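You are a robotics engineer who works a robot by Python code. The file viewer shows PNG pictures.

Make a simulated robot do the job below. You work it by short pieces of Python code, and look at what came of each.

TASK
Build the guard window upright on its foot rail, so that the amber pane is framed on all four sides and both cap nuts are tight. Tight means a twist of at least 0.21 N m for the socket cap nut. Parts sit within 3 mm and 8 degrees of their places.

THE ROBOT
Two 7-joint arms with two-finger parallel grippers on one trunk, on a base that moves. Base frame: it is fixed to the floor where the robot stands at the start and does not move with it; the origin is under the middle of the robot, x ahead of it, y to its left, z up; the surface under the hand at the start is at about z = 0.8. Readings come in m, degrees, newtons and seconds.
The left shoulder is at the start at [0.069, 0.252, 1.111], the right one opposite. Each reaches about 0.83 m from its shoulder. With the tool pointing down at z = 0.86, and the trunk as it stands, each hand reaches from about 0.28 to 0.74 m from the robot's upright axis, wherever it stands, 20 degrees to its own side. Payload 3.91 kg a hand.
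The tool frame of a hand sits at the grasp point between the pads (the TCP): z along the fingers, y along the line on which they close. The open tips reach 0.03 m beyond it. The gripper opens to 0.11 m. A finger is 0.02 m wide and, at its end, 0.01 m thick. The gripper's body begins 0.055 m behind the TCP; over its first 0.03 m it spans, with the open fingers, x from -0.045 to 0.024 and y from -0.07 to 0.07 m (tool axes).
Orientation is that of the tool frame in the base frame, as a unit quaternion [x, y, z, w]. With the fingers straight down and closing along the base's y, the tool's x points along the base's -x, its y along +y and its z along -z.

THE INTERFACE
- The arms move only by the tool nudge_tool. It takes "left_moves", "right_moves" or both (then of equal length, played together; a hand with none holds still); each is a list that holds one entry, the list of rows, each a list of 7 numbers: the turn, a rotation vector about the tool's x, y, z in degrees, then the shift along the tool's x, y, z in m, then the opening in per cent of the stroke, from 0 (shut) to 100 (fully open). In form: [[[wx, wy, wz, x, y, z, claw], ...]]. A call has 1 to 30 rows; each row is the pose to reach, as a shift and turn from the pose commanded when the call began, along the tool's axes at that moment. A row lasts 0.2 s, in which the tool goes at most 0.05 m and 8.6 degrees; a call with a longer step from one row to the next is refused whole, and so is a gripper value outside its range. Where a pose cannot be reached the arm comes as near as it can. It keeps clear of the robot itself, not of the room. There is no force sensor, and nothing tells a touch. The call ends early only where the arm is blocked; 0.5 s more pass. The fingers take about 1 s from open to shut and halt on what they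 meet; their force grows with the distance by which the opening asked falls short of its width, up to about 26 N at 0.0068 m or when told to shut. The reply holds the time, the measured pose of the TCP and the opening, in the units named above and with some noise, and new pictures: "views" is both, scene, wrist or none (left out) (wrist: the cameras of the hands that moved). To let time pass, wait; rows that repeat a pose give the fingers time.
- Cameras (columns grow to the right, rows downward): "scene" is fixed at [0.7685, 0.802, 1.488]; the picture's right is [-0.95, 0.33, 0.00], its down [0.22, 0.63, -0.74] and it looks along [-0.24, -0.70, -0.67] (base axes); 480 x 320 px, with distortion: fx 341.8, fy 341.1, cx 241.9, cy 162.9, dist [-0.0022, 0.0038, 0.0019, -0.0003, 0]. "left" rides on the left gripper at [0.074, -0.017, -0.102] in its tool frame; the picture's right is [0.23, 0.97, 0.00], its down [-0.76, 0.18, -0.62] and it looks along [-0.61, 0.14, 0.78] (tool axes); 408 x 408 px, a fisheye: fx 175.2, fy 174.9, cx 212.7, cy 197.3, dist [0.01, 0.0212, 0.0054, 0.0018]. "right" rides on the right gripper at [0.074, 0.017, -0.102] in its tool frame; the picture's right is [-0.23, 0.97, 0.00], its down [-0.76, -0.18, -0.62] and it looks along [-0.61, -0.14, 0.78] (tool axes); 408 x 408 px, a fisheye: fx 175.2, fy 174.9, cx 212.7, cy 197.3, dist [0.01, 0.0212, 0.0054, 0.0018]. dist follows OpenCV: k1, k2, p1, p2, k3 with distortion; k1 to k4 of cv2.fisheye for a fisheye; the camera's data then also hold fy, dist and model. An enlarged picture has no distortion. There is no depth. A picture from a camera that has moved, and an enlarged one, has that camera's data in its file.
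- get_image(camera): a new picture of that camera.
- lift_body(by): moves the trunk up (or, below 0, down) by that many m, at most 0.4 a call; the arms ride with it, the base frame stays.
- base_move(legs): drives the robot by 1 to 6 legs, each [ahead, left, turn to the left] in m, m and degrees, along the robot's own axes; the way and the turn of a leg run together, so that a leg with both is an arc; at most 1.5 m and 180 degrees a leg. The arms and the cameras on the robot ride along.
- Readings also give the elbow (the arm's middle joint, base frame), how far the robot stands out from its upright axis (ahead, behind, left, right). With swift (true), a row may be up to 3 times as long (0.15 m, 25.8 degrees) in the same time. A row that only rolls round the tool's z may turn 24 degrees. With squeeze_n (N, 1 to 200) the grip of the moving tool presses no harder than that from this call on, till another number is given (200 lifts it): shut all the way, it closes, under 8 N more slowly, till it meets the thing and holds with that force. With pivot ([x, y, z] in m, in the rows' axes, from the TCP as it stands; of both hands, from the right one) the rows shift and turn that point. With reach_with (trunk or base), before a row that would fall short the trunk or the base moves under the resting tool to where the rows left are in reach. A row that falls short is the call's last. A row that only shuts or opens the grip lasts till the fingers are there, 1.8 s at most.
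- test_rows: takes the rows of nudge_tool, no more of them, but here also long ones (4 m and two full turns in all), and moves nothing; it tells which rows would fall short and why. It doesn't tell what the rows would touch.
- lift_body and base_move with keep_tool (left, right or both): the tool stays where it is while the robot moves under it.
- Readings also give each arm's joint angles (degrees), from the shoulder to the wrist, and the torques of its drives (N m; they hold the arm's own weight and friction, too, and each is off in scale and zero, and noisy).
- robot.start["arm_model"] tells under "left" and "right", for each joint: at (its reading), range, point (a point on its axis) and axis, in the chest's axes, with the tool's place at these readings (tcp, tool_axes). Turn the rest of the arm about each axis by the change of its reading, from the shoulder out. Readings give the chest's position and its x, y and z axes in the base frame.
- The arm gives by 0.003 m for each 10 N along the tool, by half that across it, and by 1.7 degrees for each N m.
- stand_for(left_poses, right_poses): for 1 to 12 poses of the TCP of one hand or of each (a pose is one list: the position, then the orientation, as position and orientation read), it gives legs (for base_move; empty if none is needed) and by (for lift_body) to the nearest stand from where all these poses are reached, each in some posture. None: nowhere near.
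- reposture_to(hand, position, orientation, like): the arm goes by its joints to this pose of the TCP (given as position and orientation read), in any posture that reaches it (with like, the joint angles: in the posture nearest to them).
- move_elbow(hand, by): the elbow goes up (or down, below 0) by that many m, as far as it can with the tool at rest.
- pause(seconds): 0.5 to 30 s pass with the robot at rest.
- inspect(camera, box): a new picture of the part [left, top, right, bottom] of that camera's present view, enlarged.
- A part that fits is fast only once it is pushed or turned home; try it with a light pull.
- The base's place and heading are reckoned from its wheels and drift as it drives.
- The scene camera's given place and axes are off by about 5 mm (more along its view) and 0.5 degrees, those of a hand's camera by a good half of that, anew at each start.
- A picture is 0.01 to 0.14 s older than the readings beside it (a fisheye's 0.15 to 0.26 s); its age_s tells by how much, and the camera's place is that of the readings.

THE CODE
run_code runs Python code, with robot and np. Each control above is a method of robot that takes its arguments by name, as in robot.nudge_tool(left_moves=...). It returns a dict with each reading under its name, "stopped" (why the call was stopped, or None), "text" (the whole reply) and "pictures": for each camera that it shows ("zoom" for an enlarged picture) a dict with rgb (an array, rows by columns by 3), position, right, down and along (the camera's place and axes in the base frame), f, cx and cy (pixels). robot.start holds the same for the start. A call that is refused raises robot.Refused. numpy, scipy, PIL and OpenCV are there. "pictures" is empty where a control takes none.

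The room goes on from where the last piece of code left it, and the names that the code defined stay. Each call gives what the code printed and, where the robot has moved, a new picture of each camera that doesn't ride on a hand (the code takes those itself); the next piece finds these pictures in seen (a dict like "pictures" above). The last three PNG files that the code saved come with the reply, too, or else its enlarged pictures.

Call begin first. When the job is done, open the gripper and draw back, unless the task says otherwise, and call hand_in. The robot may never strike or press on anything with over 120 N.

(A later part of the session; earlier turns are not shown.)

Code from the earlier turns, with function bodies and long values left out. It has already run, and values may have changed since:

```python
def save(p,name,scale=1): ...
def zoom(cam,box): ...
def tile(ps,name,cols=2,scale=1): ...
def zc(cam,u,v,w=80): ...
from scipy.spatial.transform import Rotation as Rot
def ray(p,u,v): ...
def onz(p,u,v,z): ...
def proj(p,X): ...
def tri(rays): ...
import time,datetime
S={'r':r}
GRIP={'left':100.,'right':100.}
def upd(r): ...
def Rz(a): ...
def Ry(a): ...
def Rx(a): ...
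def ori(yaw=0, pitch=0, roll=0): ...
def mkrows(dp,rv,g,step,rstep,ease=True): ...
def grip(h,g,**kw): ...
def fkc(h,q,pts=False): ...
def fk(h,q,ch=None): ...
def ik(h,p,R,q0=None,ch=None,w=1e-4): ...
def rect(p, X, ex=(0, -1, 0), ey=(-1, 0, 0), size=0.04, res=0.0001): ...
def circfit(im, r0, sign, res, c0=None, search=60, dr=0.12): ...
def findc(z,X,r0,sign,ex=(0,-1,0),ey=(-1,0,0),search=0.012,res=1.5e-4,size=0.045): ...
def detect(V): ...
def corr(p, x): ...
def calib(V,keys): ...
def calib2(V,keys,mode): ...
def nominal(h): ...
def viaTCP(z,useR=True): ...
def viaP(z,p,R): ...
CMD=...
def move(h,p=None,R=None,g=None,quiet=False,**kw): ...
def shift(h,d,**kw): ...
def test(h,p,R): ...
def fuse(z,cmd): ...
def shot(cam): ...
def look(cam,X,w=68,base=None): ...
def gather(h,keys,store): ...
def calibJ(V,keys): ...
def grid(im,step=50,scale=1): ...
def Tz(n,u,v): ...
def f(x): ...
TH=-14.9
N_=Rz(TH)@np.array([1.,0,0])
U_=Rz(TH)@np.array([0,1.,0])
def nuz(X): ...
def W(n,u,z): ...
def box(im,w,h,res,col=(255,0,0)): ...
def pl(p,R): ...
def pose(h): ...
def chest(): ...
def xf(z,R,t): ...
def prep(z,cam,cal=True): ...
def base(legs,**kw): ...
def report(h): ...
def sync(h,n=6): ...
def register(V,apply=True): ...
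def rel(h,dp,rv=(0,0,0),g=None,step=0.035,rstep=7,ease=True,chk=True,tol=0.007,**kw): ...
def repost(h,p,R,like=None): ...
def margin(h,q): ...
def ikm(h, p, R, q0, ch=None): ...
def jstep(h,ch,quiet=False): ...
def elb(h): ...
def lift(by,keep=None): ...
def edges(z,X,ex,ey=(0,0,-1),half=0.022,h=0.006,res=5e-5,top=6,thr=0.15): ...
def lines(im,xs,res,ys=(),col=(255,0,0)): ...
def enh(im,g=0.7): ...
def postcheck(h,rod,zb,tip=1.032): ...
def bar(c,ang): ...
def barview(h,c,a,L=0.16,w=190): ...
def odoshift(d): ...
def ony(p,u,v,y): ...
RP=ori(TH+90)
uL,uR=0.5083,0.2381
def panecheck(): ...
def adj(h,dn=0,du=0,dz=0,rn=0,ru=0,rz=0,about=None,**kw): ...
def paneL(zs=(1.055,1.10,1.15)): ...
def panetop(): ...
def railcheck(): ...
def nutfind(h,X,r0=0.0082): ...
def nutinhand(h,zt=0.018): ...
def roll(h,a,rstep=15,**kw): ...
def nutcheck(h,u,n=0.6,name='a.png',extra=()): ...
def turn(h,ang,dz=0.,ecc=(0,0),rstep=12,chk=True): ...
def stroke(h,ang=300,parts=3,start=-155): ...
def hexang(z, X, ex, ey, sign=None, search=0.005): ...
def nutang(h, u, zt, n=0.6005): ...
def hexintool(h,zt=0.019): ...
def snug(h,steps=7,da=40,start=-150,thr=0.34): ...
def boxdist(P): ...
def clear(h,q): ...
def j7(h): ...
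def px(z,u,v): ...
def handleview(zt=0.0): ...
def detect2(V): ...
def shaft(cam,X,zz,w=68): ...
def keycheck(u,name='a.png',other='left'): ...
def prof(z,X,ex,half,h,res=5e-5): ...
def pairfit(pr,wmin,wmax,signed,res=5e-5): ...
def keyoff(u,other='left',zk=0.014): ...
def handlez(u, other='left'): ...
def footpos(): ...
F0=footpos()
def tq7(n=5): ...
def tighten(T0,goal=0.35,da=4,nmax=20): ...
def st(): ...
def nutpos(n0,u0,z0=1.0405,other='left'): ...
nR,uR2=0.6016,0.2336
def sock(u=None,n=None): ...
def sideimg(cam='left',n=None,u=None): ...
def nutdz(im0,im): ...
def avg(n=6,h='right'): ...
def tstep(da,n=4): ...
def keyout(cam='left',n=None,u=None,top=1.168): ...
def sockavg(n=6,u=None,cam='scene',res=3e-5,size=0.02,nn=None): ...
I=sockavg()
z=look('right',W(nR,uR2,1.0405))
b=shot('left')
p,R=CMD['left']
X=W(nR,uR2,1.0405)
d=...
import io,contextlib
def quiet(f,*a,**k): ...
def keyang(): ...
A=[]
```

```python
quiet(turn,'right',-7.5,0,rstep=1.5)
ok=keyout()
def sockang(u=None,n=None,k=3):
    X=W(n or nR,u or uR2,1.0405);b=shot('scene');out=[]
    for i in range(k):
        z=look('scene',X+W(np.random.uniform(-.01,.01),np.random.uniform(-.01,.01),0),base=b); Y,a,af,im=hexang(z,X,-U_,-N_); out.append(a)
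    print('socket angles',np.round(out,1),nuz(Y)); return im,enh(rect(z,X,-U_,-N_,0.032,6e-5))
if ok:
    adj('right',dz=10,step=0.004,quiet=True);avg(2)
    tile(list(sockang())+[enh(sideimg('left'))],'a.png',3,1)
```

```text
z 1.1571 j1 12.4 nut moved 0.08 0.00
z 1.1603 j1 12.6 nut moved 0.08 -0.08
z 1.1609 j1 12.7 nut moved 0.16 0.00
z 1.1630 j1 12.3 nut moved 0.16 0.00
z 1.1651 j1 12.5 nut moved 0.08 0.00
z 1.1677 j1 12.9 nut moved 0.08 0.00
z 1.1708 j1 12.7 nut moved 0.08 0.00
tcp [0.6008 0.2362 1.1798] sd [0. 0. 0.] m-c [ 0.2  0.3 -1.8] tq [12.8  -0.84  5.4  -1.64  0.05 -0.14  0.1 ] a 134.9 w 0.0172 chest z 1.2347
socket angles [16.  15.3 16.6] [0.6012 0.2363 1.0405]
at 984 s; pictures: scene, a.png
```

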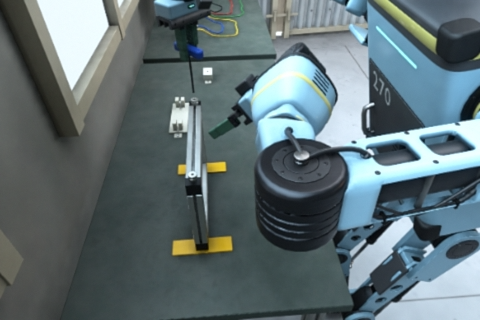

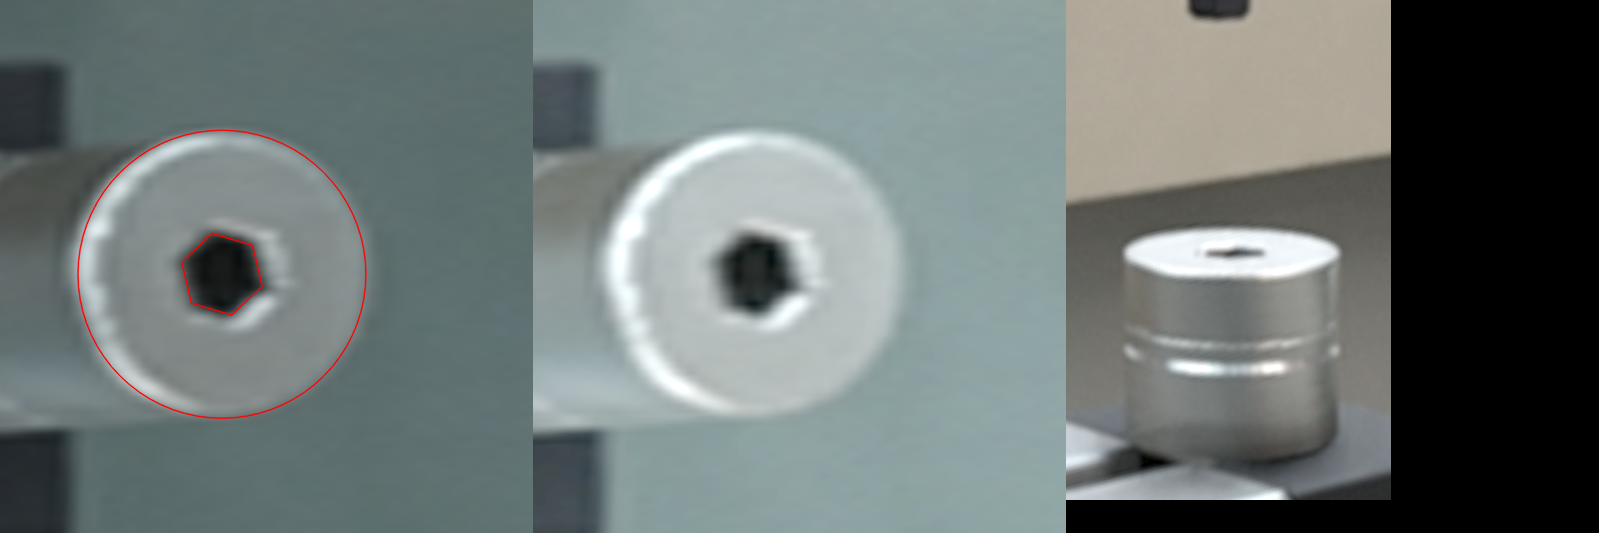

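```python
def j1(n=3): return np.mean([upd(robot.pause(seconds=0.5))['right_joint torques'][0] for k in range(n)])
def keyin(n,u,J0=None):
    z=pose('right')[0][2]; adj('right',dz=(1.1645-z)*1e3,step=0.004,quiet=True); J0=J0 or j1(4)
    for it in range(3):
        upd(robot.pause(seconds=0.5));o,k=quiet(nutpos,n,u);e=(o-k)*1e3;print('key off',e.round(2),'z %.4f'%pose('right')[0][2])
        if np.abs(e).max()>3: raise RuntimeError('far off')
        if np.abs(e).max()<0.45: break
        quiet(adj,'right',dn=e[0],du=e[1],step=0.001,quiet=True)
    for k in range(10):
        quiet(adj,'right',dz=-2,step=0.001,quiet=True);t=j1(2);z=pose('right')[0][2];print('  z %.4f j1 %.1f (free %.1f)'%(z,t,J0))
        if t<J0-1.9: break
    return z<1.1578,J0
def keyfree(J0,n=None,u=None,cam='left'):
    # slight pull, turn slowly on (clockwise) until the pull is gone, then lift out
    for k in range(6):
        quiet(adj,'right',dz=1.5,step=0.001,quiet=True);t=j1(3);z=pose('right')[0][2];print('  up z %.4f j1 %.1f'%(z,t))
        if t>J0+1.1 or z>1.1595: break
    if t>J0+1.1:
        for k in range(14):
            quiet(turn,'right',4,0,rstep=1);t=j1(3);print('  a %.1f j1 %.1f z %.4f'%(keyang(),t,pose('right')[0][2]))
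            if t<J0+0.5:
                quiet(adj,'right',dz=1.5,step=0.001,quiet=True);t=j1(3);print('   up j1 %.1f z %.4f'%(t,pose('right')[0][2]))
                if t<J0+0.6: break
    ok=keyout(cam,n,u)
    if ok: quiet(adj,'right',dz=10,step=0.004,quiet=True);upd(robot.pause(seconds=0.5))
    return ok
turn('right',-119,0,rstep=20)
ok,J0=keyin(nR,uR2); print(ok,keyang())
tile([enh(sideimg('left')),enh(sideimg('scene'))],'a.png',2,1)
```

```text
j7 -18.5 tq [13.02, -0.12, 5.34, -0.87, 0.04, -0.17, 0.2] lag [-0.2  -0.17  0.15] meas-cmd [ 1.1 -0.1 -0.8] w 0.0172
key off [-0.75 -1.2 ] z 1.1625
key off [-0.66 -0.19] z 1.1632
key off [ 0.21 -0.15] z 1.1647
  z 1.1607 j1 13.3 (free 13.1)
  z 1.1596 j1 13.1 (free 13.1)
  z 1.1568 j1 13.1 (free 13.1)
  z 1.1561 j1 12.9 (free 13.1)
  z 1.1556 j1 11.3 (free 13.1)
  z 1.1560 j1 10.3 (free 13.1)
True 16.068910844372095
at 1004 s; pictures: scene, a.png
```

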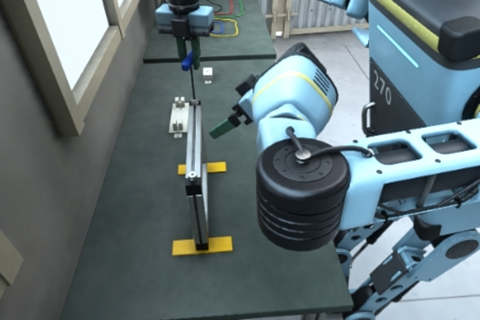

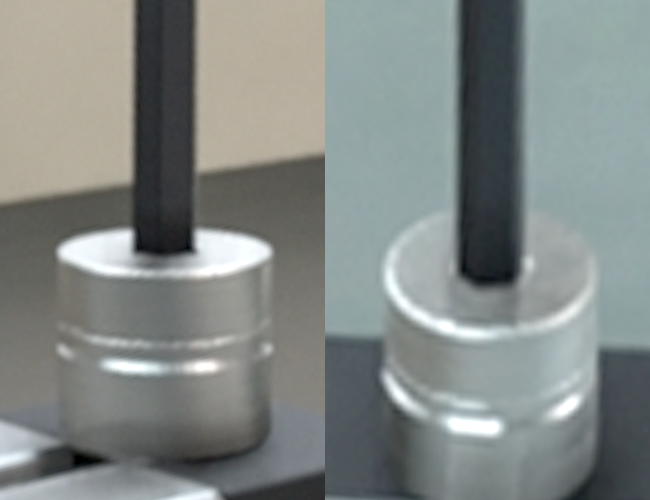

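```python
r=turn('right',60,0,rstep=10); print('held',tq7(8)); print(footpos()-F0)
ok=keyfree(J0)
if ok: tile(list(sockang())+[enh(sideimg('left'))],'a.png',3,1); print(keyang())
```

```text
j7 41.6 tq [10.28, -1.09, 3.31, -0.7, 0.03, -0.1, 0.24] lag [ 0.02 -0.3  -0.25] meas-cmd [0.4 1.  2.8] w 0.0172
held 0.15499999999999997
[[-1.0248 -4.0888]
 [ 0.1874 -4.2452]
 [-1.03   -3.1645]]
  up z 1.1559 j1 11.2
  up z 1.1551 j1 11.8
  up z 1.1554 j1 12.9
  up z 1.1573 j1 13.3
  up z 1.1589 j1 12.9
  up z 1.1607 j1 13.2
right nuz [0.5992 0.2345 1.1643] meas-cmd mm [-1.5  1.9 -2.8] deg [0.16 0.2  0.14] w 0.0172 q [119.7, 35.1, -90.0, 90.6, 102.4, -98.4, 41.6]
z 1.1616 j1 13.2 nut moved 0.00 0.00
z 1.1637 j1 12.6 nut moved 0.00 0.00
z 1.1669 j1 13.1 nut moved 0.00 0.00
z 1.1677 j1 12.9 nut moved 0.00 0.00
z 1.1706 j1 12.8 nut moved 0.00 0.00
socket angles [16.9 17.1 17.5] [0.6012 0.2363 1.0405]
75.780343451653
at 1034 s; pictures: scene, a.png
```

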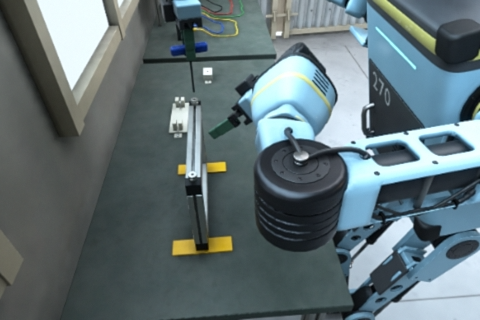

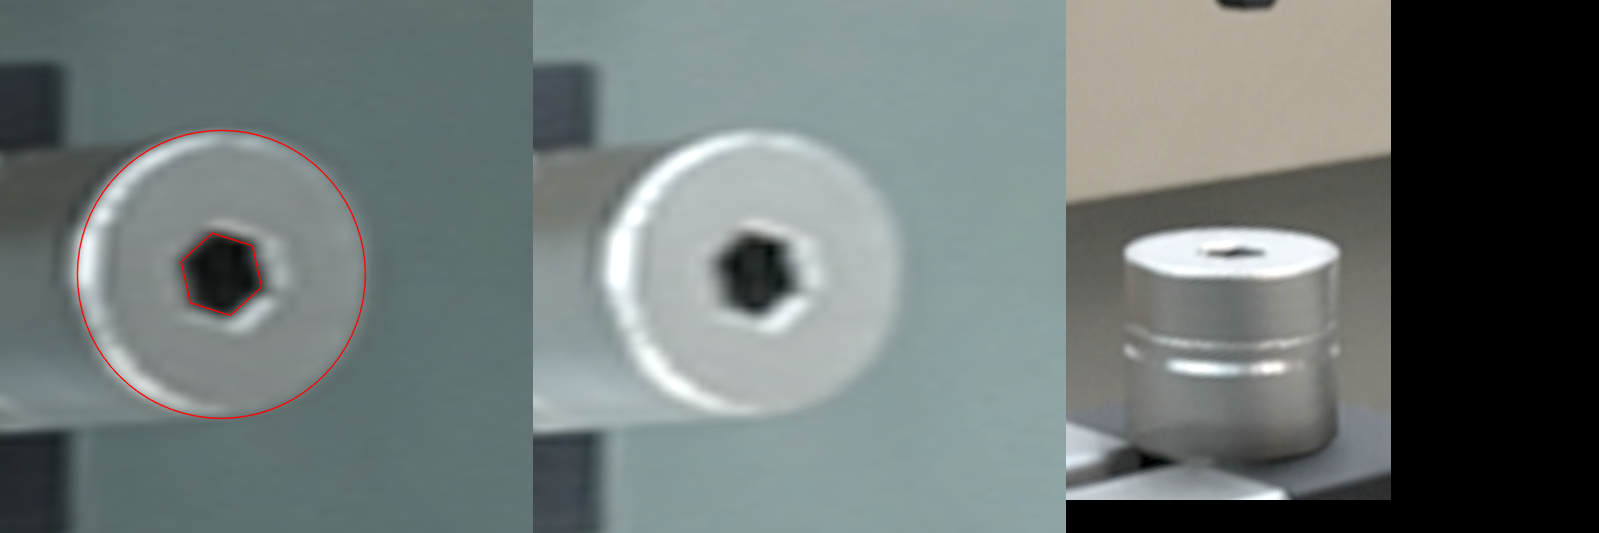

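```python
quiet(turn,'right',-58.6,0,rstep=20)
ok,J0=keyin(nR,uR2); print(ok,keyang())
assert ok
r=turn('right',60,0,rstep=20); print('held',tq7(8)); print(footpos()-F0)
ok=keyfree(J0)
if ok: tile(list(sockang())+[enh(sideimg('left'))],'a.png',3,1); print(keyang())
```

```text
key off [ 0.6  -0.02] z 1.1633
key off [-0.36  0.08] z 1.1639
  z 1.1614 j1 13.1 (free 13.0)
  z 1.1586 j1 13.1 (free 13.0)
  z 1.1573 j1 13.0 (free 13.0)
  z 1.1561 j1 13.3 (free 13.0)
  z 1.1560 j1 12.0 (free 13.0)
  z 1.1560 j1 10.8 (free 13.0)
True 16.992873066858504
j7 43.0 tq [9.71, -0.44, 3.89, -0.88, 0.34, -0.13, 0.21] lag [-0.21 -0.18 -0.16] meas-cmd [-0.7 -0.2  1.1] w 0.0172
held 0.16625
[[-1.0298 -4.0802]
 [ 0.1725 -4.2194]
 [-1.0301 -3.1685]]
  up z 1.1548 j1 11.1
  up z 1.1548 j1 11.7
  up z 1.1556 j1 12.9
  up z 1.1586 j1 12.9
  up z 1.1582 j1 12.8
  up z 1.1603 j1 12.8
z 1.1633 j1 12.3 nut moved 0.00 -0.08
z 1.1656 j1 12.8 nut moved 0.00 0.00
right nuz [0.5998 0.2345 1.1687] meas-cmd mm [-0.9  2.4 -2.3] deg [0.38 0.26 0.39] w 0.0172 q [119.2, 34.8, -89.1, 89.8, 102.2, -99.2, 42.7]
z 1.1664 j1 12.8 nut moved 0.00 0.00
right nuz [0.5998 0.2345 1.1707] meas-cmd mm [ 0.1  1.8 -2.6] deg [0.38 0.26 0.39] w 0.0172 q [119.3, 34.7, -89.0, 89.5, 102.3, -99.4, 42.6]
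z 1.1682 j1 12.8 nut moved 0.00 0.00
socket angles [17.8 18.8 17.7] [0.6011 0.2364 1.0405]
77.04050584718301
at 1079 s; pictures: scene, a.png
```

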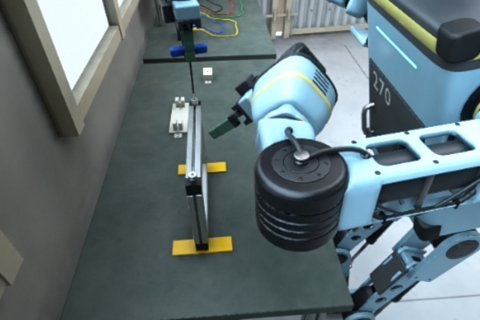

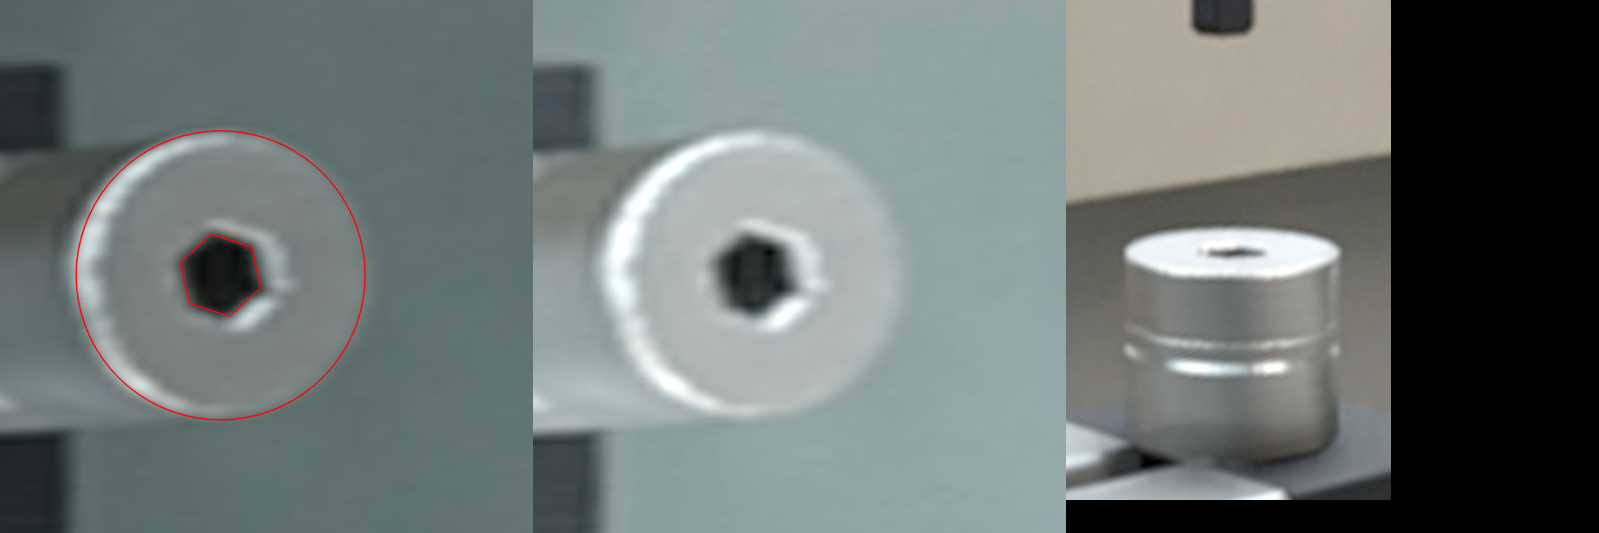

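```python
print(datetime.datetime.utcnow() if hasattr(datetime,'datetime') else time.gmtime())
X2=W(nR,uL-0.0045,1.0405); z2=look('scene',X2)
Y2,a2,af2,im2=hexang(z2,X2,-U_,-N_); print('nutL',nuz(Y2),a2,af2)
for yaw in (0,-30,30,-60,60):
    print(yaw,test('left',W(0.599,0.504,1.10),ori(TH+yaw,0)))
print(S['r']['text'])
```

```text
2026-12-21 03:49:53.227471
nutL [0.5971 0.506  1.0405] 7.409189889809577 0.004938246694520075
0 every row is in reach
-30 every row is in reach
30 every row is in reach
-60 left hand would fall short: row 1 (row 1: joint 7 at its end (1 is at the shoulder); short by 0.005 m and 1.0 degrees; another posture of the arm reaches the last pose; with reach_with the robot looks for a place from which the rows are in reach)
60 every row is in reach
t: 1079.3
left_position: [0.5852, 0.2155, 1.0745]
left_orientation: [0.356, 0.852, -0.148, 0.353]
left_gripper_width: 0.1097
left_joint angles: [102.7, 15.1, -91.9, 122.5, -137.4, 80.8, -98.0]
left_joint torques: [15.92, -0.03, 7.63, 0.9, -0.72, -0.01, -0.02]
left_elbow: [0.6357, 0.5826, 1.2181]
right_position: [0.639, 0.0704, 1.1779]
right_orientation: [0.021, 1.0, 0.002, -0.001]
right_gripper_width: 0.0172
right_joint angles: [120.0, 34.4, -88.4, 88.7, 102.8, -100.4, 42.3]
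right_joint torques: [13.47, -0.63, 5.58, -0.83, 0.01, -0.22, 0.13]
right_elbow: [0.3899, -0.101, 1.305]
trunk travel left (down, up): [-0.483, 0.032]
robot x, y, heading: [0.2043, 0.3808, -15.8]
stands out: [0.556, 0.28, 0.371, 0.483]
chest position: [0.2149, 0.382, 1.2347]
chest axes: [[0.93, -0.2652, -0.2544], [0.2742, 0.9617, 0.0], [0.2446, -0.0698, 0.9671]]
at 1079 s; pictures: scene, 2803_zoom.png
```

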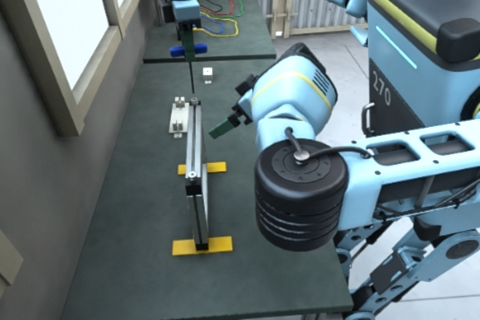

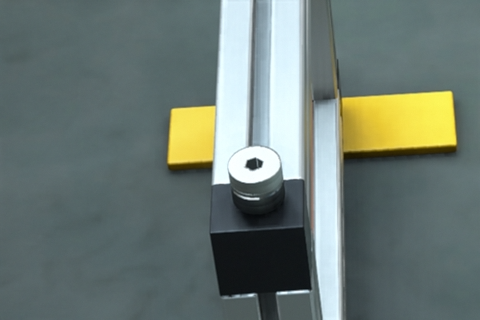

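```python
quiet(turn,'right',-59,0,rstep=20); upd(robot.pause(seconds=0.5)); sockang(k=8)
ok,J0=keyin(nR,uR2); print(ok,keyang())
assert ok
quiet(adj,'right',dz=-2,step=0.001,quiet=True); print('j1',j1(3))
r=turn('right',120,0,rstep=24); print('held',tq7(8)); print(footpos()-F0)
quiet(adj,'right',dz=2,step=0.001,quiet=True)
ok=keyfree(J0)
if ok:
    print(keyang()); quiet(turn,'right',18-keyang(),0,rstep=20); upd(robot.pause(seconds=0.5))
    tile(list(sockang(k=8))+[enh(sideimg('left'))],'a.png',3,1); print(keyang())
```

```text
socket angles [19.4 17.8 18.  17.  17.1 17.6 18.3 17.4] [0.6011 0.2364 1.0405]
key off [-0.39 -0.39] z 1.1660
  z 1.1627 j1 13.1 (free 13.1)
  z 1.1615 j1 13.1 (free 13.1)
  z 1.1589 j1 12.5 (free 13.1)
  z 1.1575 j1 12.9 (free 13.1)
  z 1.1554 j1 12.8 (free 13.1)
  z 1.1551 j1 12.0 (free 13.1)
  z 1.1551 j1 10.7 (free 13.1)
True 18.58391018316554
j1 9.62
j7 103.5 tq [9.0, -1.14, 3.15, 0.19, 0.42, 0.15, 0.22] lag [-0.24 -0.2  -0.34] meas-cmd [-0.8  1.8  3.8] w 0.0172
held 0.18375
[[-1.0239 -4.0616]
 [ 0.167  -4.2177]
 [-1.0324 -3.149 ]]
  up z 1.1551 j1 11.4
  up z 1.1551 j1 11.2
  up z 1.1551 j1 13.0
  up z 1.1567 j1 12.9
  up z 1.1582 j1 12.9
  up z 1.1609 j1 13.3
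z 1.1637 j1 12.4 nut moved -0.16 -0.24
right nuz [0.5998 0.2345 1.1663] meas-cmd mm [ 0.7  2.  -2.4] deg [0.11 0.01 0.5 ] w 0.0172 q [121.1, 34.8, -92.0, 89.9, 103.4, -97.4, 103.2]
z 1.1639 j1 13.0 nut moved -0.08 0.00
z 1.1673 j1 13.1 nut moved -0.08 0.00
z 1.1678 j1 13.0 nut moved -0.08 0.00
z 1.1700 j1 13.0 nut moved 0.00 0.00
137.97692457080845
socket angles [19.5 24.7 22.4 21.5 20.4 22.6 23.5 23.9] [0.6012 0.2365 1.0405]
18.172715002157908
at 1134 s; pictures: scene, a.png
```

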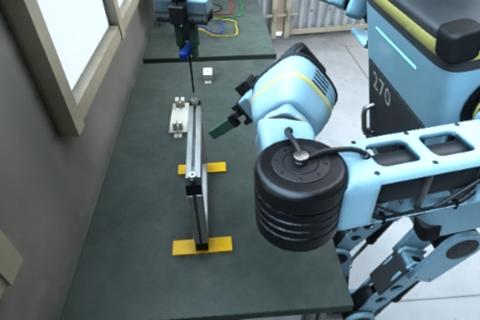

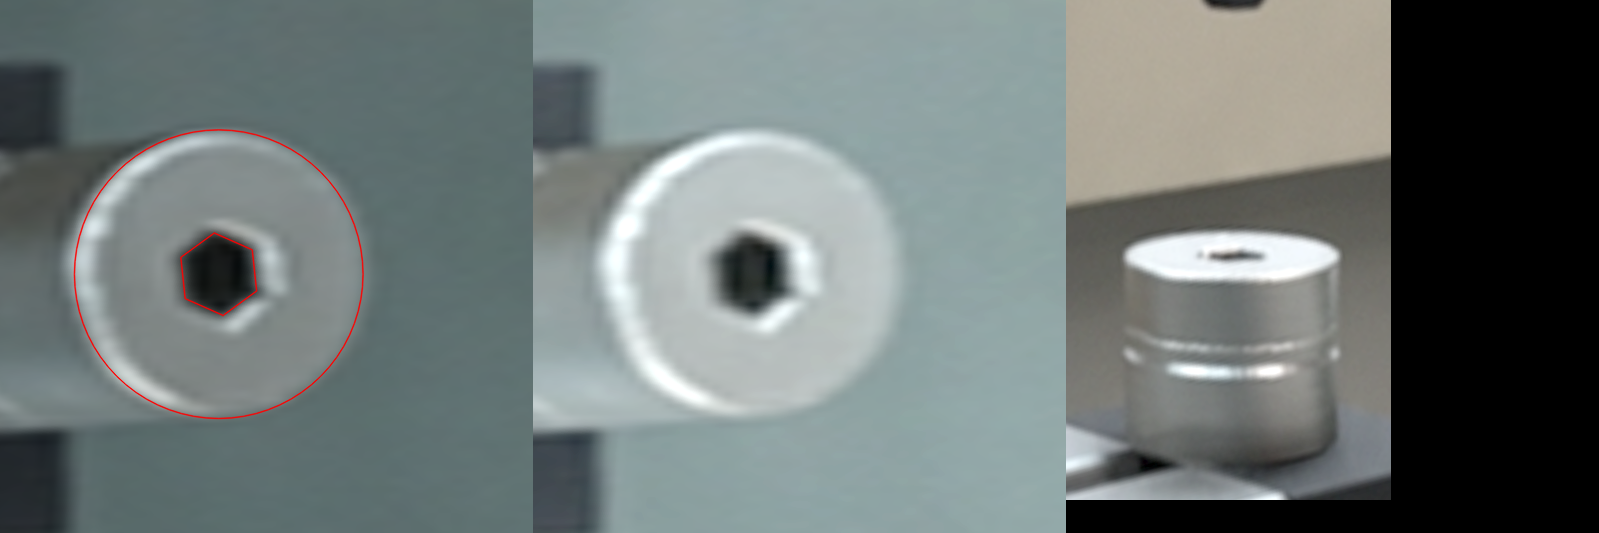

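```python
quiet(adj,'right',dz=25,step=0.01,quiet=True)
move('left',W(0.49,0.47,1.12),ori(TH,20),g=45,step=0.025)
move('left',W(0.599,0.5043,1.115),ori(TH+30,0),step=0.02)
upd(robot.pause(seconds=0.5))
Y,a,im=nutang('left',0.5043,1.0405,0.599)
p,R=pose('left');print(nuz(p),nuz(p+R@[0,0,0.03]))
zs,zo,zh=nutcheck('left',0.5043,0.599); save(im,'b.png') if False else None
```

```text
left nuz [0.49 0.47 1.12] meas-cmd mm [-0.6  1.7  0.2] deg [-0.1   0.11 -0.06] w 0.0495 q [110.6, 23.5, -82.6, 121.8, -100.1, 98.3, -82.8]
left nuz [0.599  0.5043 1.115 ] meas-cmd mm [-0.1  0.4 -1.7] deg [0.02 0.26 0.07] w 0.0495 q [106.9, 22.1, -80.2, 87.4, -88.2, 100.7, -83.8]
nut [0.5986 0.5038 1.0405] corner angle cw 7.4 across flats 5.37
[0.599  0.5048 1.1132] [0.5989 0.5047 1.0832]
picture right (n,u): scene [-0.9914 -0.1305] other [ 0.9941 -0.1086]
[19.66, 0.0, 7.73, 0.53, -0.03, 0.08, -0.01]
at 1141 s; pictures: scene, a.png
```

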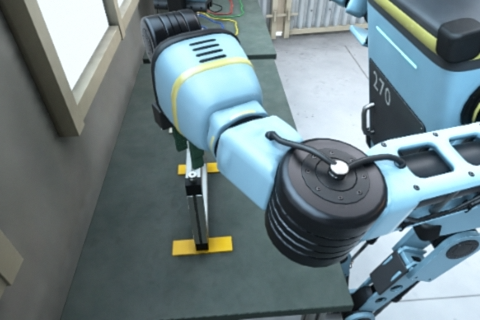

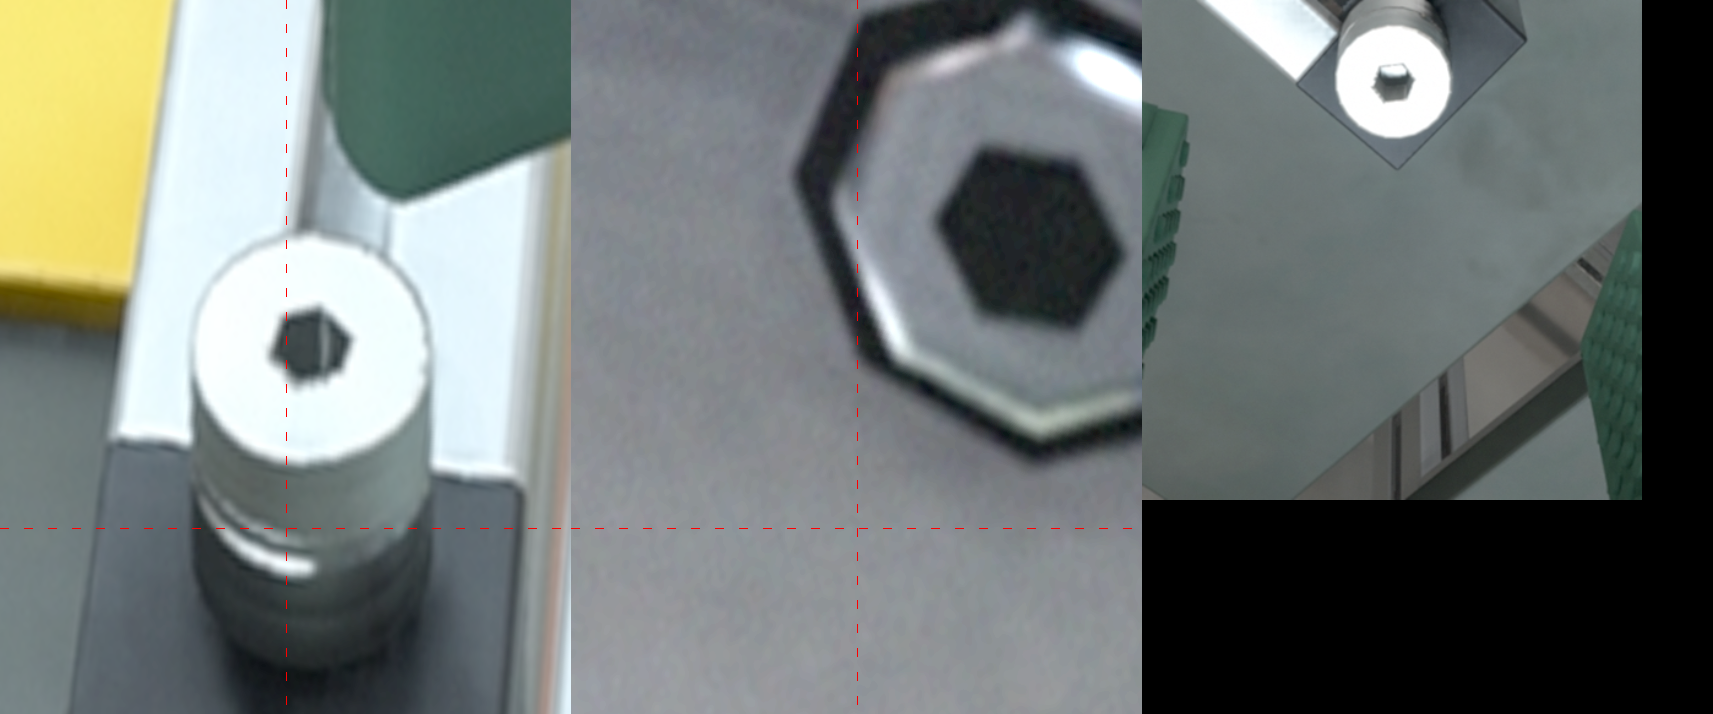

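```python
adj('left',dn=-0.4,du=-0.8,dz=-38,step=0.008)
Y,a,im=nutang('left',0.5038,1.0405,0.5986);p,R=pose('left');e=nuz(Y-(p+R@[0,0,0.025]))*1e3;print(e)
adj('left',dn=float(np.clip(e[0],-1.5,1.5)),du=float(np.clip(e[1],-1.5,1.5)),dz=(1.0612-p[2])*1e3,step=0.004)
Y,a,im=nutang('left',0.5038,1.0405,0.5986);p,R=pose('left');e=nuz(Y-(p+R@[0,0,0.025]))*1e3;print(e,nuz(p))
zs,zo,zh=nutcheck('left',0.5038,0.5986)
```

```text
left nuz [0.5986 0.5035 1.077 ] meas-cmd mm [-0.6  2.5 -1.1] deg [-0.09  0.21 -0.04] w 0.0495 q [103.6, 22.6, -82.1, 88.7, -91.1, 97.5, -83.5]
nut [0.5987 0.5043 1.0405] corner angle cw 8.8 across flats 5.38
[  0.7827  -1.7245 -10.6002]
left nuz [0.5994 0.502  1.0621] meas-cmd mm [-0.8  2.  -0.3] deg [ 0.02  0.26 -0.04] w 0.0495 q [102.3, 22.5, -82.8, 88.6, -92.2, 96.3, -83.6]
nut [0.5988 0.5045 1.0405] corner angle cw 7.9 across flats 5.21
[0.3111 0.5131 3.6998] [0.5986 0.5039 1.0618]
picture right (n,u): scene [-0.9916 -0.1296] other [ 0.9942 -0.1075]
[19.8, -0.08, 7.83, 1.0, -0.02, 0.09, -0.02]
at 1146 s; pictures: scene, a.png
```

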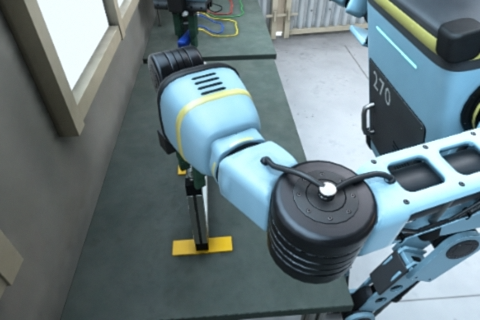

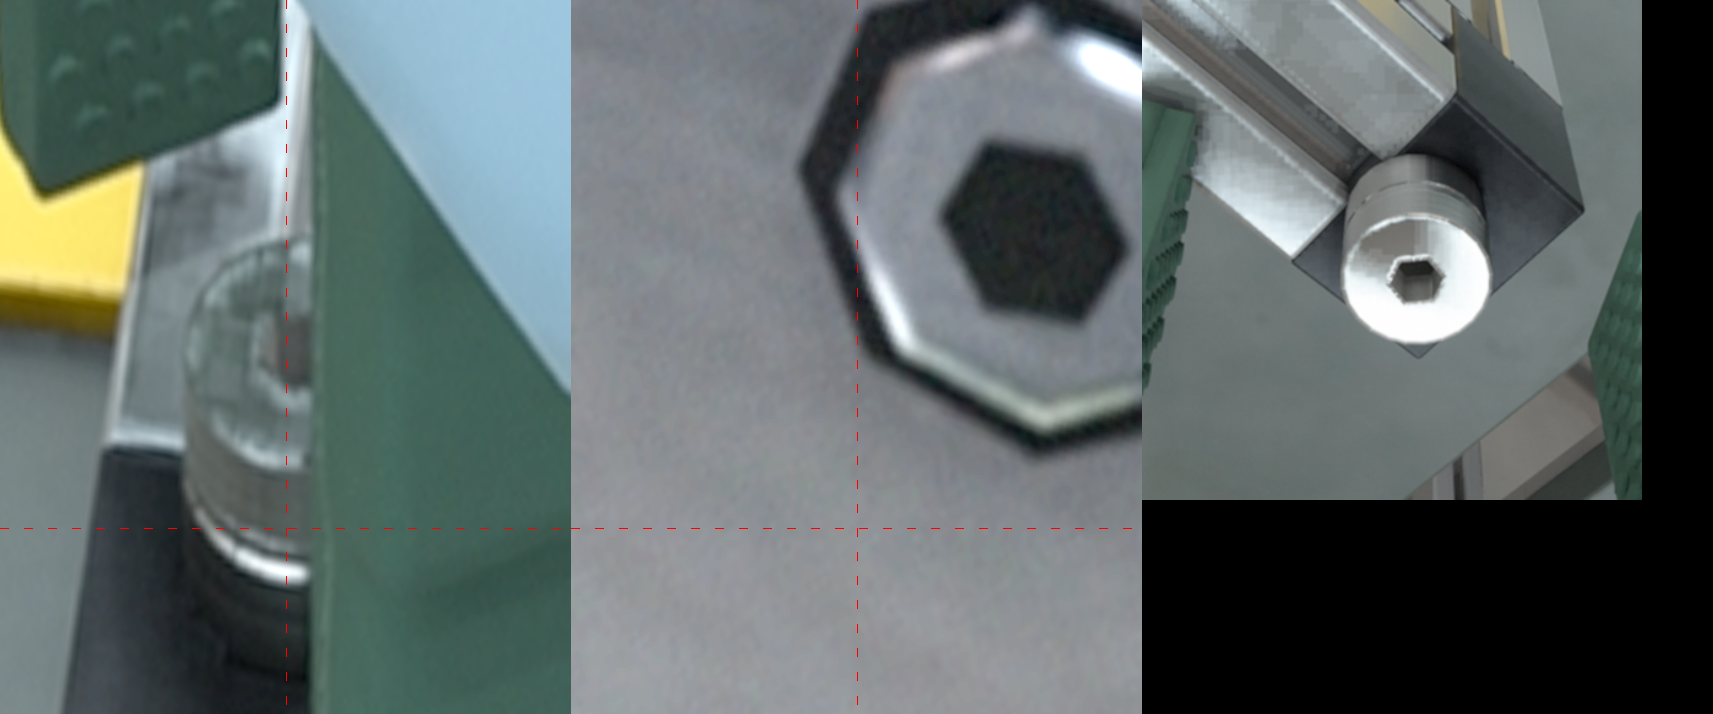

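```python
adj('left',dn=0.2,du=0.3,dz=-2,step=0.002)
def tqL(n=8): 
    return np.array([upd(robot.pause(seconds=0.5))['left_joint torques'][6] for k in range(n)])
TL0=tqL(16).mean();print('base',TL0)
grip('left',0); print(tqL(8).mean()-TL0)
RL0=CMD['left'][1]
def angL(): return Rot.from_matrix(RL0.T@pose('left')[1]).as_rotvec(degrees=True)[2]
LL=[]
def lstep(da,rstep=3,n=8):
    r=quiet(turn,'left',da,0,rstep=rstep);t1=r['left_joint torques'][6]-TL0;t=tqL(n)-TL0
    Y,a,im=quiet(nutang,'left',0.5043,1.0405,0.5987)
    print('hand %.1f socket %.1f stop %.2f held %.3f (first half %.3f) w %.4f'%(angL(),a,t1,t.mean(),t[:n//2].mean(),S['r']['left_gripper_width']));LL.append((angL(),a,t.mean()));return im
A=[lstep(3) for k in range(5)]
tile(A,'a.png',3,0.8)
```

```text
left nuz [0.5996 0.5023 1.0601] meas-cmd mm [-0.5  0.5 -2.1] deg [-0.09  0.21 -0.04] w 0.0495 q [102.2, 22.3, -82.9, 88.4, -92.4, 96.1, -83.7]
base -0.015000000000000001
left width 0.0161
-0.015000000000000001
hand 3.0 socket 10.7 stop -0.17 held -0.059 (first half -0.075) w 0.0161
hand 6.0 socket 9.7 stop -0.16 held -0.062 (first half -0.075) w 0.0162
hand 8.8 socket 5.3 stop -0.13 held -0.049 (first half -0.055) w 0.0162
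hand 11.8 socket 7.6 stop -0.17 held -0.042 (first half -0.060) w 0.0162
hand 15.0 socket 7.7 stop -0.13 held -0.007 (first half -0.012) w 0.0162
at 1186 s; pictures: scene, a.png
```

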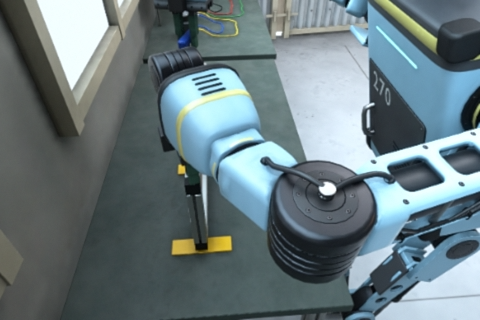

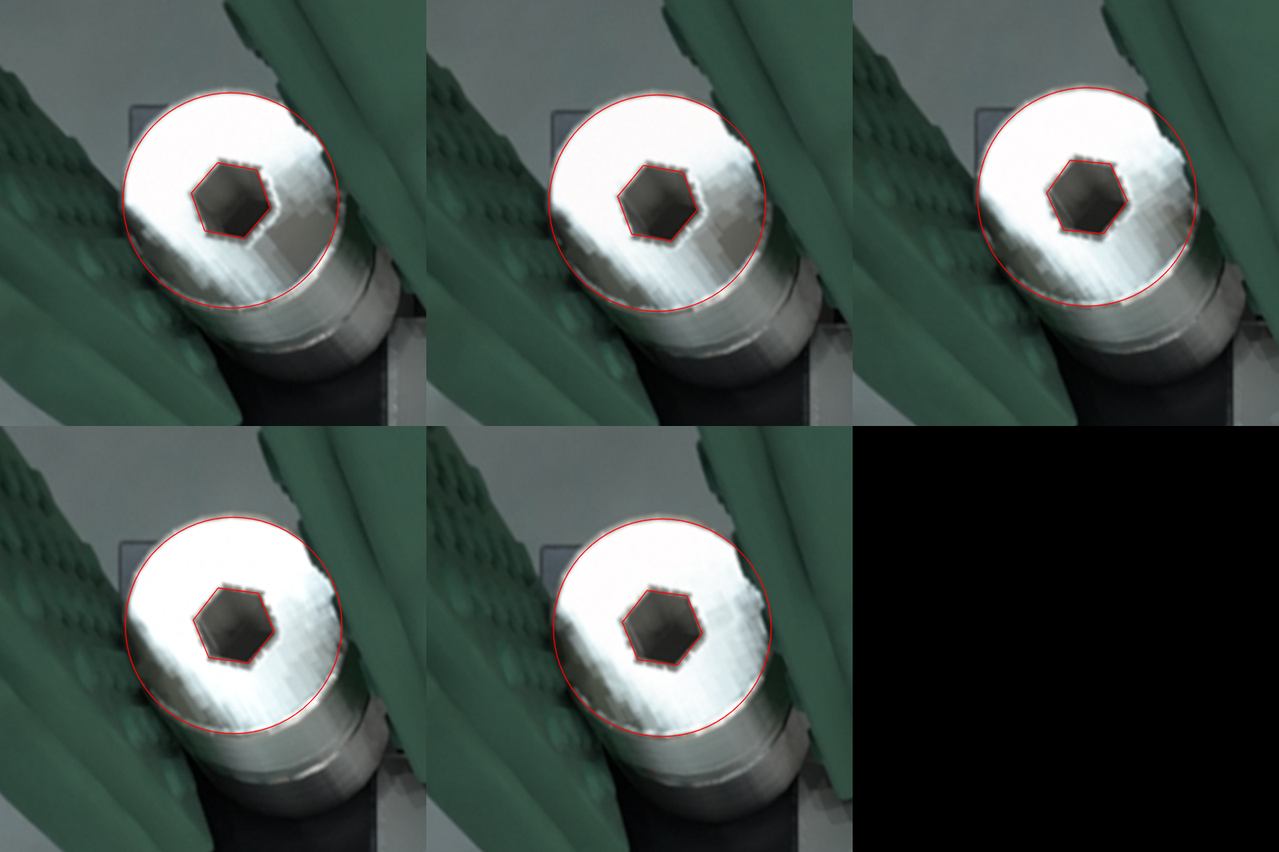

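```python
def lstep(da,rstep=3,n=3):
    r=quiet(turn,'left',da,0,rstep=rstep);t1=r['left_joint torques'][6]-TL0;t=tqL(n)-TL0
    Y,a,im=quiet(nutang,'left',0.5043,1.0405,0.5987)
    print('hand %.1f socket %.1f (socket-hand %.1f) stop %.2f held'%(angL(),a,(a-angL()+30)%60-30,t1),t.round(2));LL.append((angL(),a,t1,*t));return im
LL=[]
for k in range(6): lstep(-12,rstep=12)
```

```text
hand 2.9 socket 10.6 (socket-hand 7.6) stop 0.10 held [0.1  0.04 0.02]
hand -8.9 socket 0.1 (socket-hand 9.1) stop 0.10 held [0.06 0.02 0.04]
hand -21.0 socket 50.7 (socket-hand 11.7) stop 0.14 held [0.06 0.04 0.02]
hand -32.8 socket 38.9 (socket-hand 11.7) stop 0.10 held [ 0.02 -0.04  0.02]
hand -45.1 socket 26.8 (socket-hand 11.9) stop 0.10 held [0.06 0.02 0.01]
hand -57.1 socket 13.9 (socket-hand 11.0) stop 0.01 held [ 0.02  0.06 -0.06]
at 1202 s; pictures: scene, 3120_zoom.png, 3128_zoom.png, 3136_zoom.png
```

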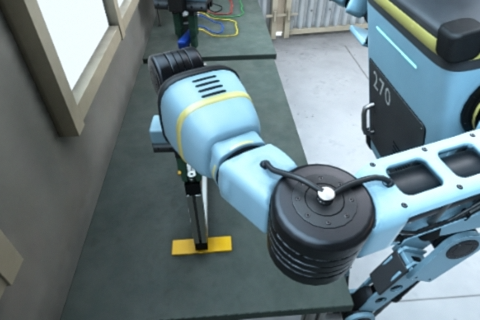

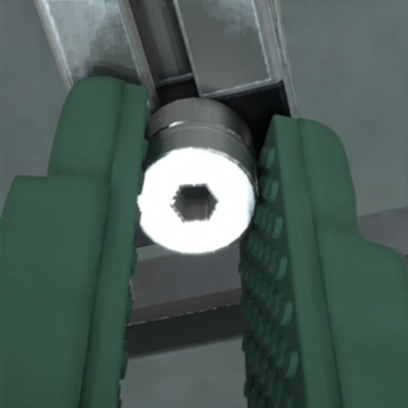

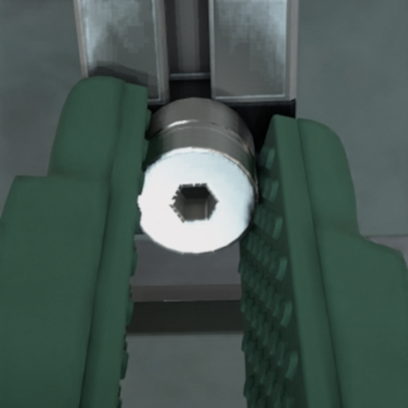

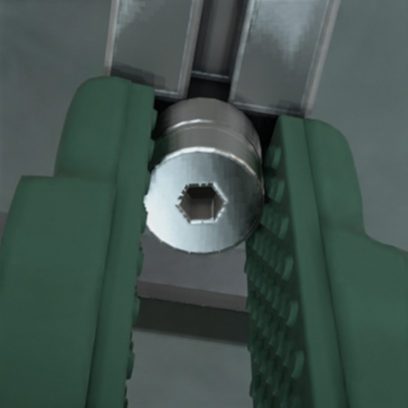

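```python
for k in range(2): lstep(-12,rstep=12)
D=[]
for k in range(50):
    r=quiet(turn,'left',2,0,rstep=2);t1=r['left_joint torques'][6]-TL0
    t2=upd(robot.pause(seconds=0.5))['left_joint torques'][6]-TL0
    a=np.nan
    if k%3==2: Y,a,im=quiet(nutang,'left',0.5043,1.0405,0.5987)
    D.append((angL(),a,-t1,-t2))
D=np.array(D)
for d in D: print('%.1f %.1f %.2f %.2f'%tuple(d))
```

```text
hand -69.0 socket 3.0 (socket-hand 12.0) stop 0.04 held [-0.04 -0.02 -0.01]
hand -81.0 socket 52.7 (socket-hand 13.7) stop 0.04 held [-0.04 -0.04 -0.02]
-79.0 nan 0.03 0.00
-77.0 nan 0.00 -0.02
-75.0 58.0 0.01 0.00
-73.1 nan 0.03 0.00
-70.9 nan 0.00 -0.02
-69.0 3.4 0.00 -0.01
-66.8 nan 0.04 0.00
-65.1 nan 0.03 -0.04
-63.0 12.1 0.03 0.03
-61.1 nan 0.04 0.03
-59.1 nan 0.04 -0.01
-57.1 16.0 0.06 0.07
-55.3 nan 0.04 -0.04
-53.1 nan 0.09 0.07
-51.0 21.7 0.04 0.01
-49.1 nan 0.06 0.00
-47.1 nan 0.04 0.00
-45.1 26.9 0.01 0.01
-43.0 nan 0.07 0.01
-41.2 nan 0.10 0.09
-39.1 31.2 0.10 0.10
-37.2 nan 0.10 0.03
-35.3 nan 0.09 0.04
-33.4 37.6 0.10 0.07
-31.3 nan 0.10 0.06
-29.3 nan 0.10 0.07
-27.1 44.1 0.12 0.10
-25.0 nan 0.12 0.07
-23.2 nan 0.13 0.10
-21.3 49.0 0.12 0.12
-19.3 nan 0.13 0.04
-17.3 nan 0.14 0.12
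-15.0 52.1 0.13 0.10
-13.1 nan 0.16 0.10
-11.2 nan 0.12 0.12
-9.3 56.6 0.15 0.12
-7.4 nan 0.16 0.10
-5.2 nan 0.17 0.12
-3.4 1.6 0.17 0.12
-1.5 nan 0.17 0.10
0.7 nan 0.18 0.14
2.9 5.6 0.19 0.13
4.7 nan 0.17 0.13
6.6 nan 0.14 0.12
8.8 6.2 0.15 0.12
10.7 nan 0.13 0.09
12.6 nan 0.15 0.12
14.5 7.1 0.12 0.09
16.7 nan 0.10 0.07
18.8 nan 0.09 0.07
at 1263 s; pictures: scene, 3321_zoom.png, 3333_zoom.png, 3345_zoom.png
```

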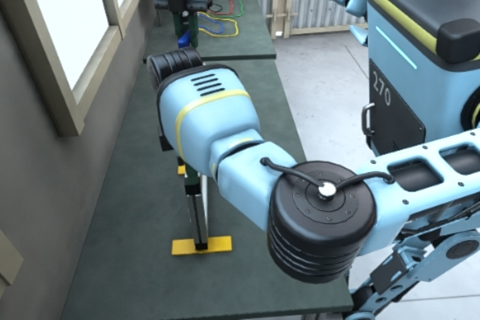

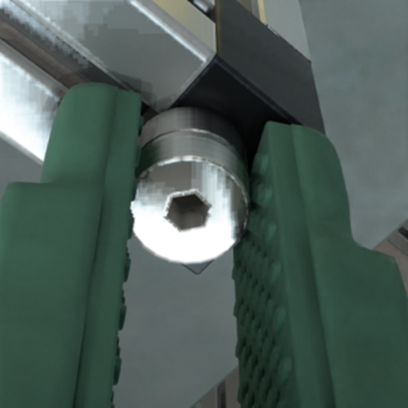

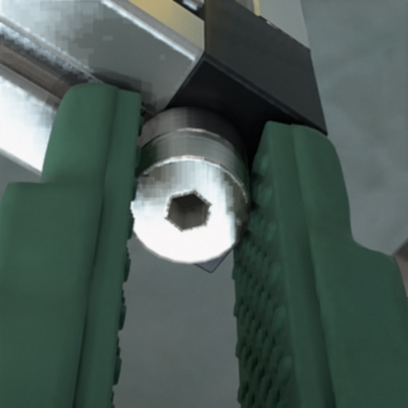

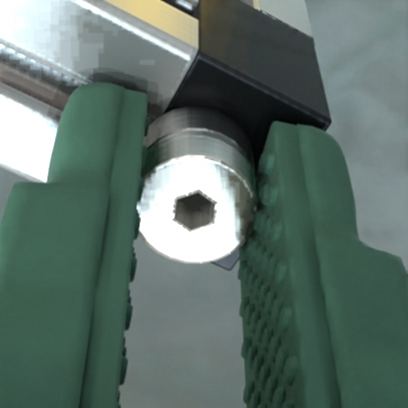

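```python
sock_=np.array(D[:,1]);m=~np.isnan(sock_);su=np.unwrap(sock_[m],period=60);su-=60*np.round((su[-1]-7)/60);si=np.interp(D[:,0],D[m,0],su)
sel=(D[:,0]>-72)&(D[:,0]<4);print(np.polyfit(si[sel],D[sel,2],1),np.polyfit(si[sel],D[sel,3],1))
grip('left',45)
Y,a,im=nutang('left',0.5043,1.0405,0.5987)
adj('left',dz=55,step=0.012)
Y,a,im=nutang('left',0.5043,1.0405,0.5987)
move('left',W(0.49,0.47,1.12),ori(TH,20),step=0.025)
move('left',W(0.51,0.36,1.085),ori(TH-30,45),g=100,step=0.025)
upd(robot.pause(seconds=0.5));print(footpos()-F0)
tile(list(sockang(k=8))+[enh(sideimg('left'))],'a.png',3,1); print(keyang())
```

```text
[0.0028 0.1646] [0.0023 0.1167]
left width 0.0492
nut [0.6004 0.5031 1.0405] corner angle cw 6.5 across flats 5.40
left nuz [0.5996 0.5023 1.1151] meas-cmd mm [ 0.1  1.4 -1.4] deg [-0.03  0.11  0.01] w 0.0492 q [107.0, 21.7, -80.1, 87.0, -88.3, 100.8, -102.8]
nut [0.5994 0.5027 1.0405] corner angle cw 9.8 across flats 5.68
left nuz [0.49 0.47 1.12] meas-cmd mm [ 0.2 -0.6 -1.7] deg [-0.08 -0.   -0.05] w 0.0492 q [110.0, 23.5, -82.6, 121.5, -100.7, 98.2, -83.1]
left nuz [0.51  0.36  1.085] meas-cmd mm [ 0.5  0.6 -1.3] deg [0.09 0.28 0.08] w 0.11 q [105.8, 14.9, -92.9, 122.0, -134.7, 79.2, -96.8]
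[[-0.3696 -4.9937]
 [ 0.1905 -5.1099]
 [-0.3803 -4.5686]]
socket angles [22.2 22.2 24.4 24.4 25.3 25.4 22.6 23.1] [0.6011 0.2352 1.0405]
18.172715002157908
at 1271 s; pictures: scene, a.png
```

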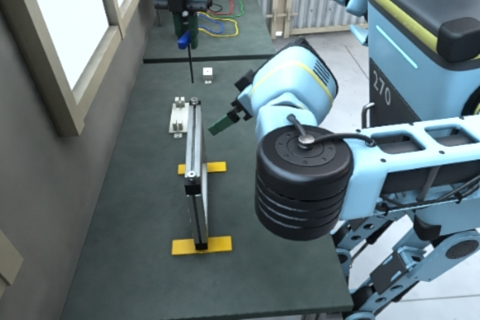

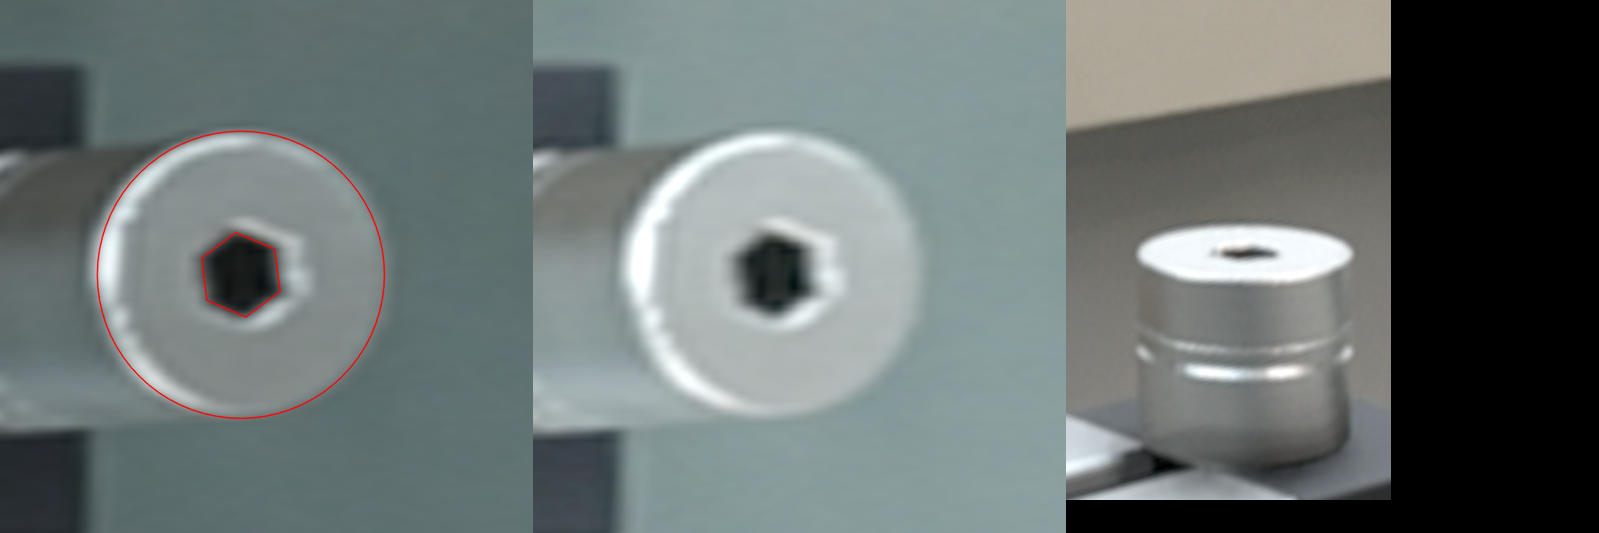

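```python
uR2=0.2326
def stroke(angs,swift=True):
    h='right';cum=np.cumsum(angs);rows=[[0,0,float(a),0,0,0,GRIP[h]] for a in cum]
    r=upd(robot.nudge_tool(right_moves=[rows],swift=swift))
    p0,R0=CMD[h];CMD[h]=(p0,R0@Rz(float(cum[-1])))
    if r.get('stopped') or 'short' in r['text']: print(r['text']);CMD[h]=pose(h);raise RuntimeError('stopped')
    p1,R1=pose(h);print('j7',r['right_joint angles'][6],'tq',r['right_joint torques'],'lag',Rot.from_matrix(CMD[h][1].T@R1).as_rotvec(degrees=True).round(2),'m-c',(nuz(p1-p0)*1e3).round(1),'w',r['right_gripper_width']);return r
# dry run in the air
t0=S['r']['t']
try:
    stroke([-25,-30.2]); print('accepted',S['r']['t']-t0)
except robot.Refused as e: print('refused',e)
print(keyang())
```

```text
refused row 2 steps farther than a row can; nothing moved
18.172715002157908
at 1271 s; pictures: scene
```

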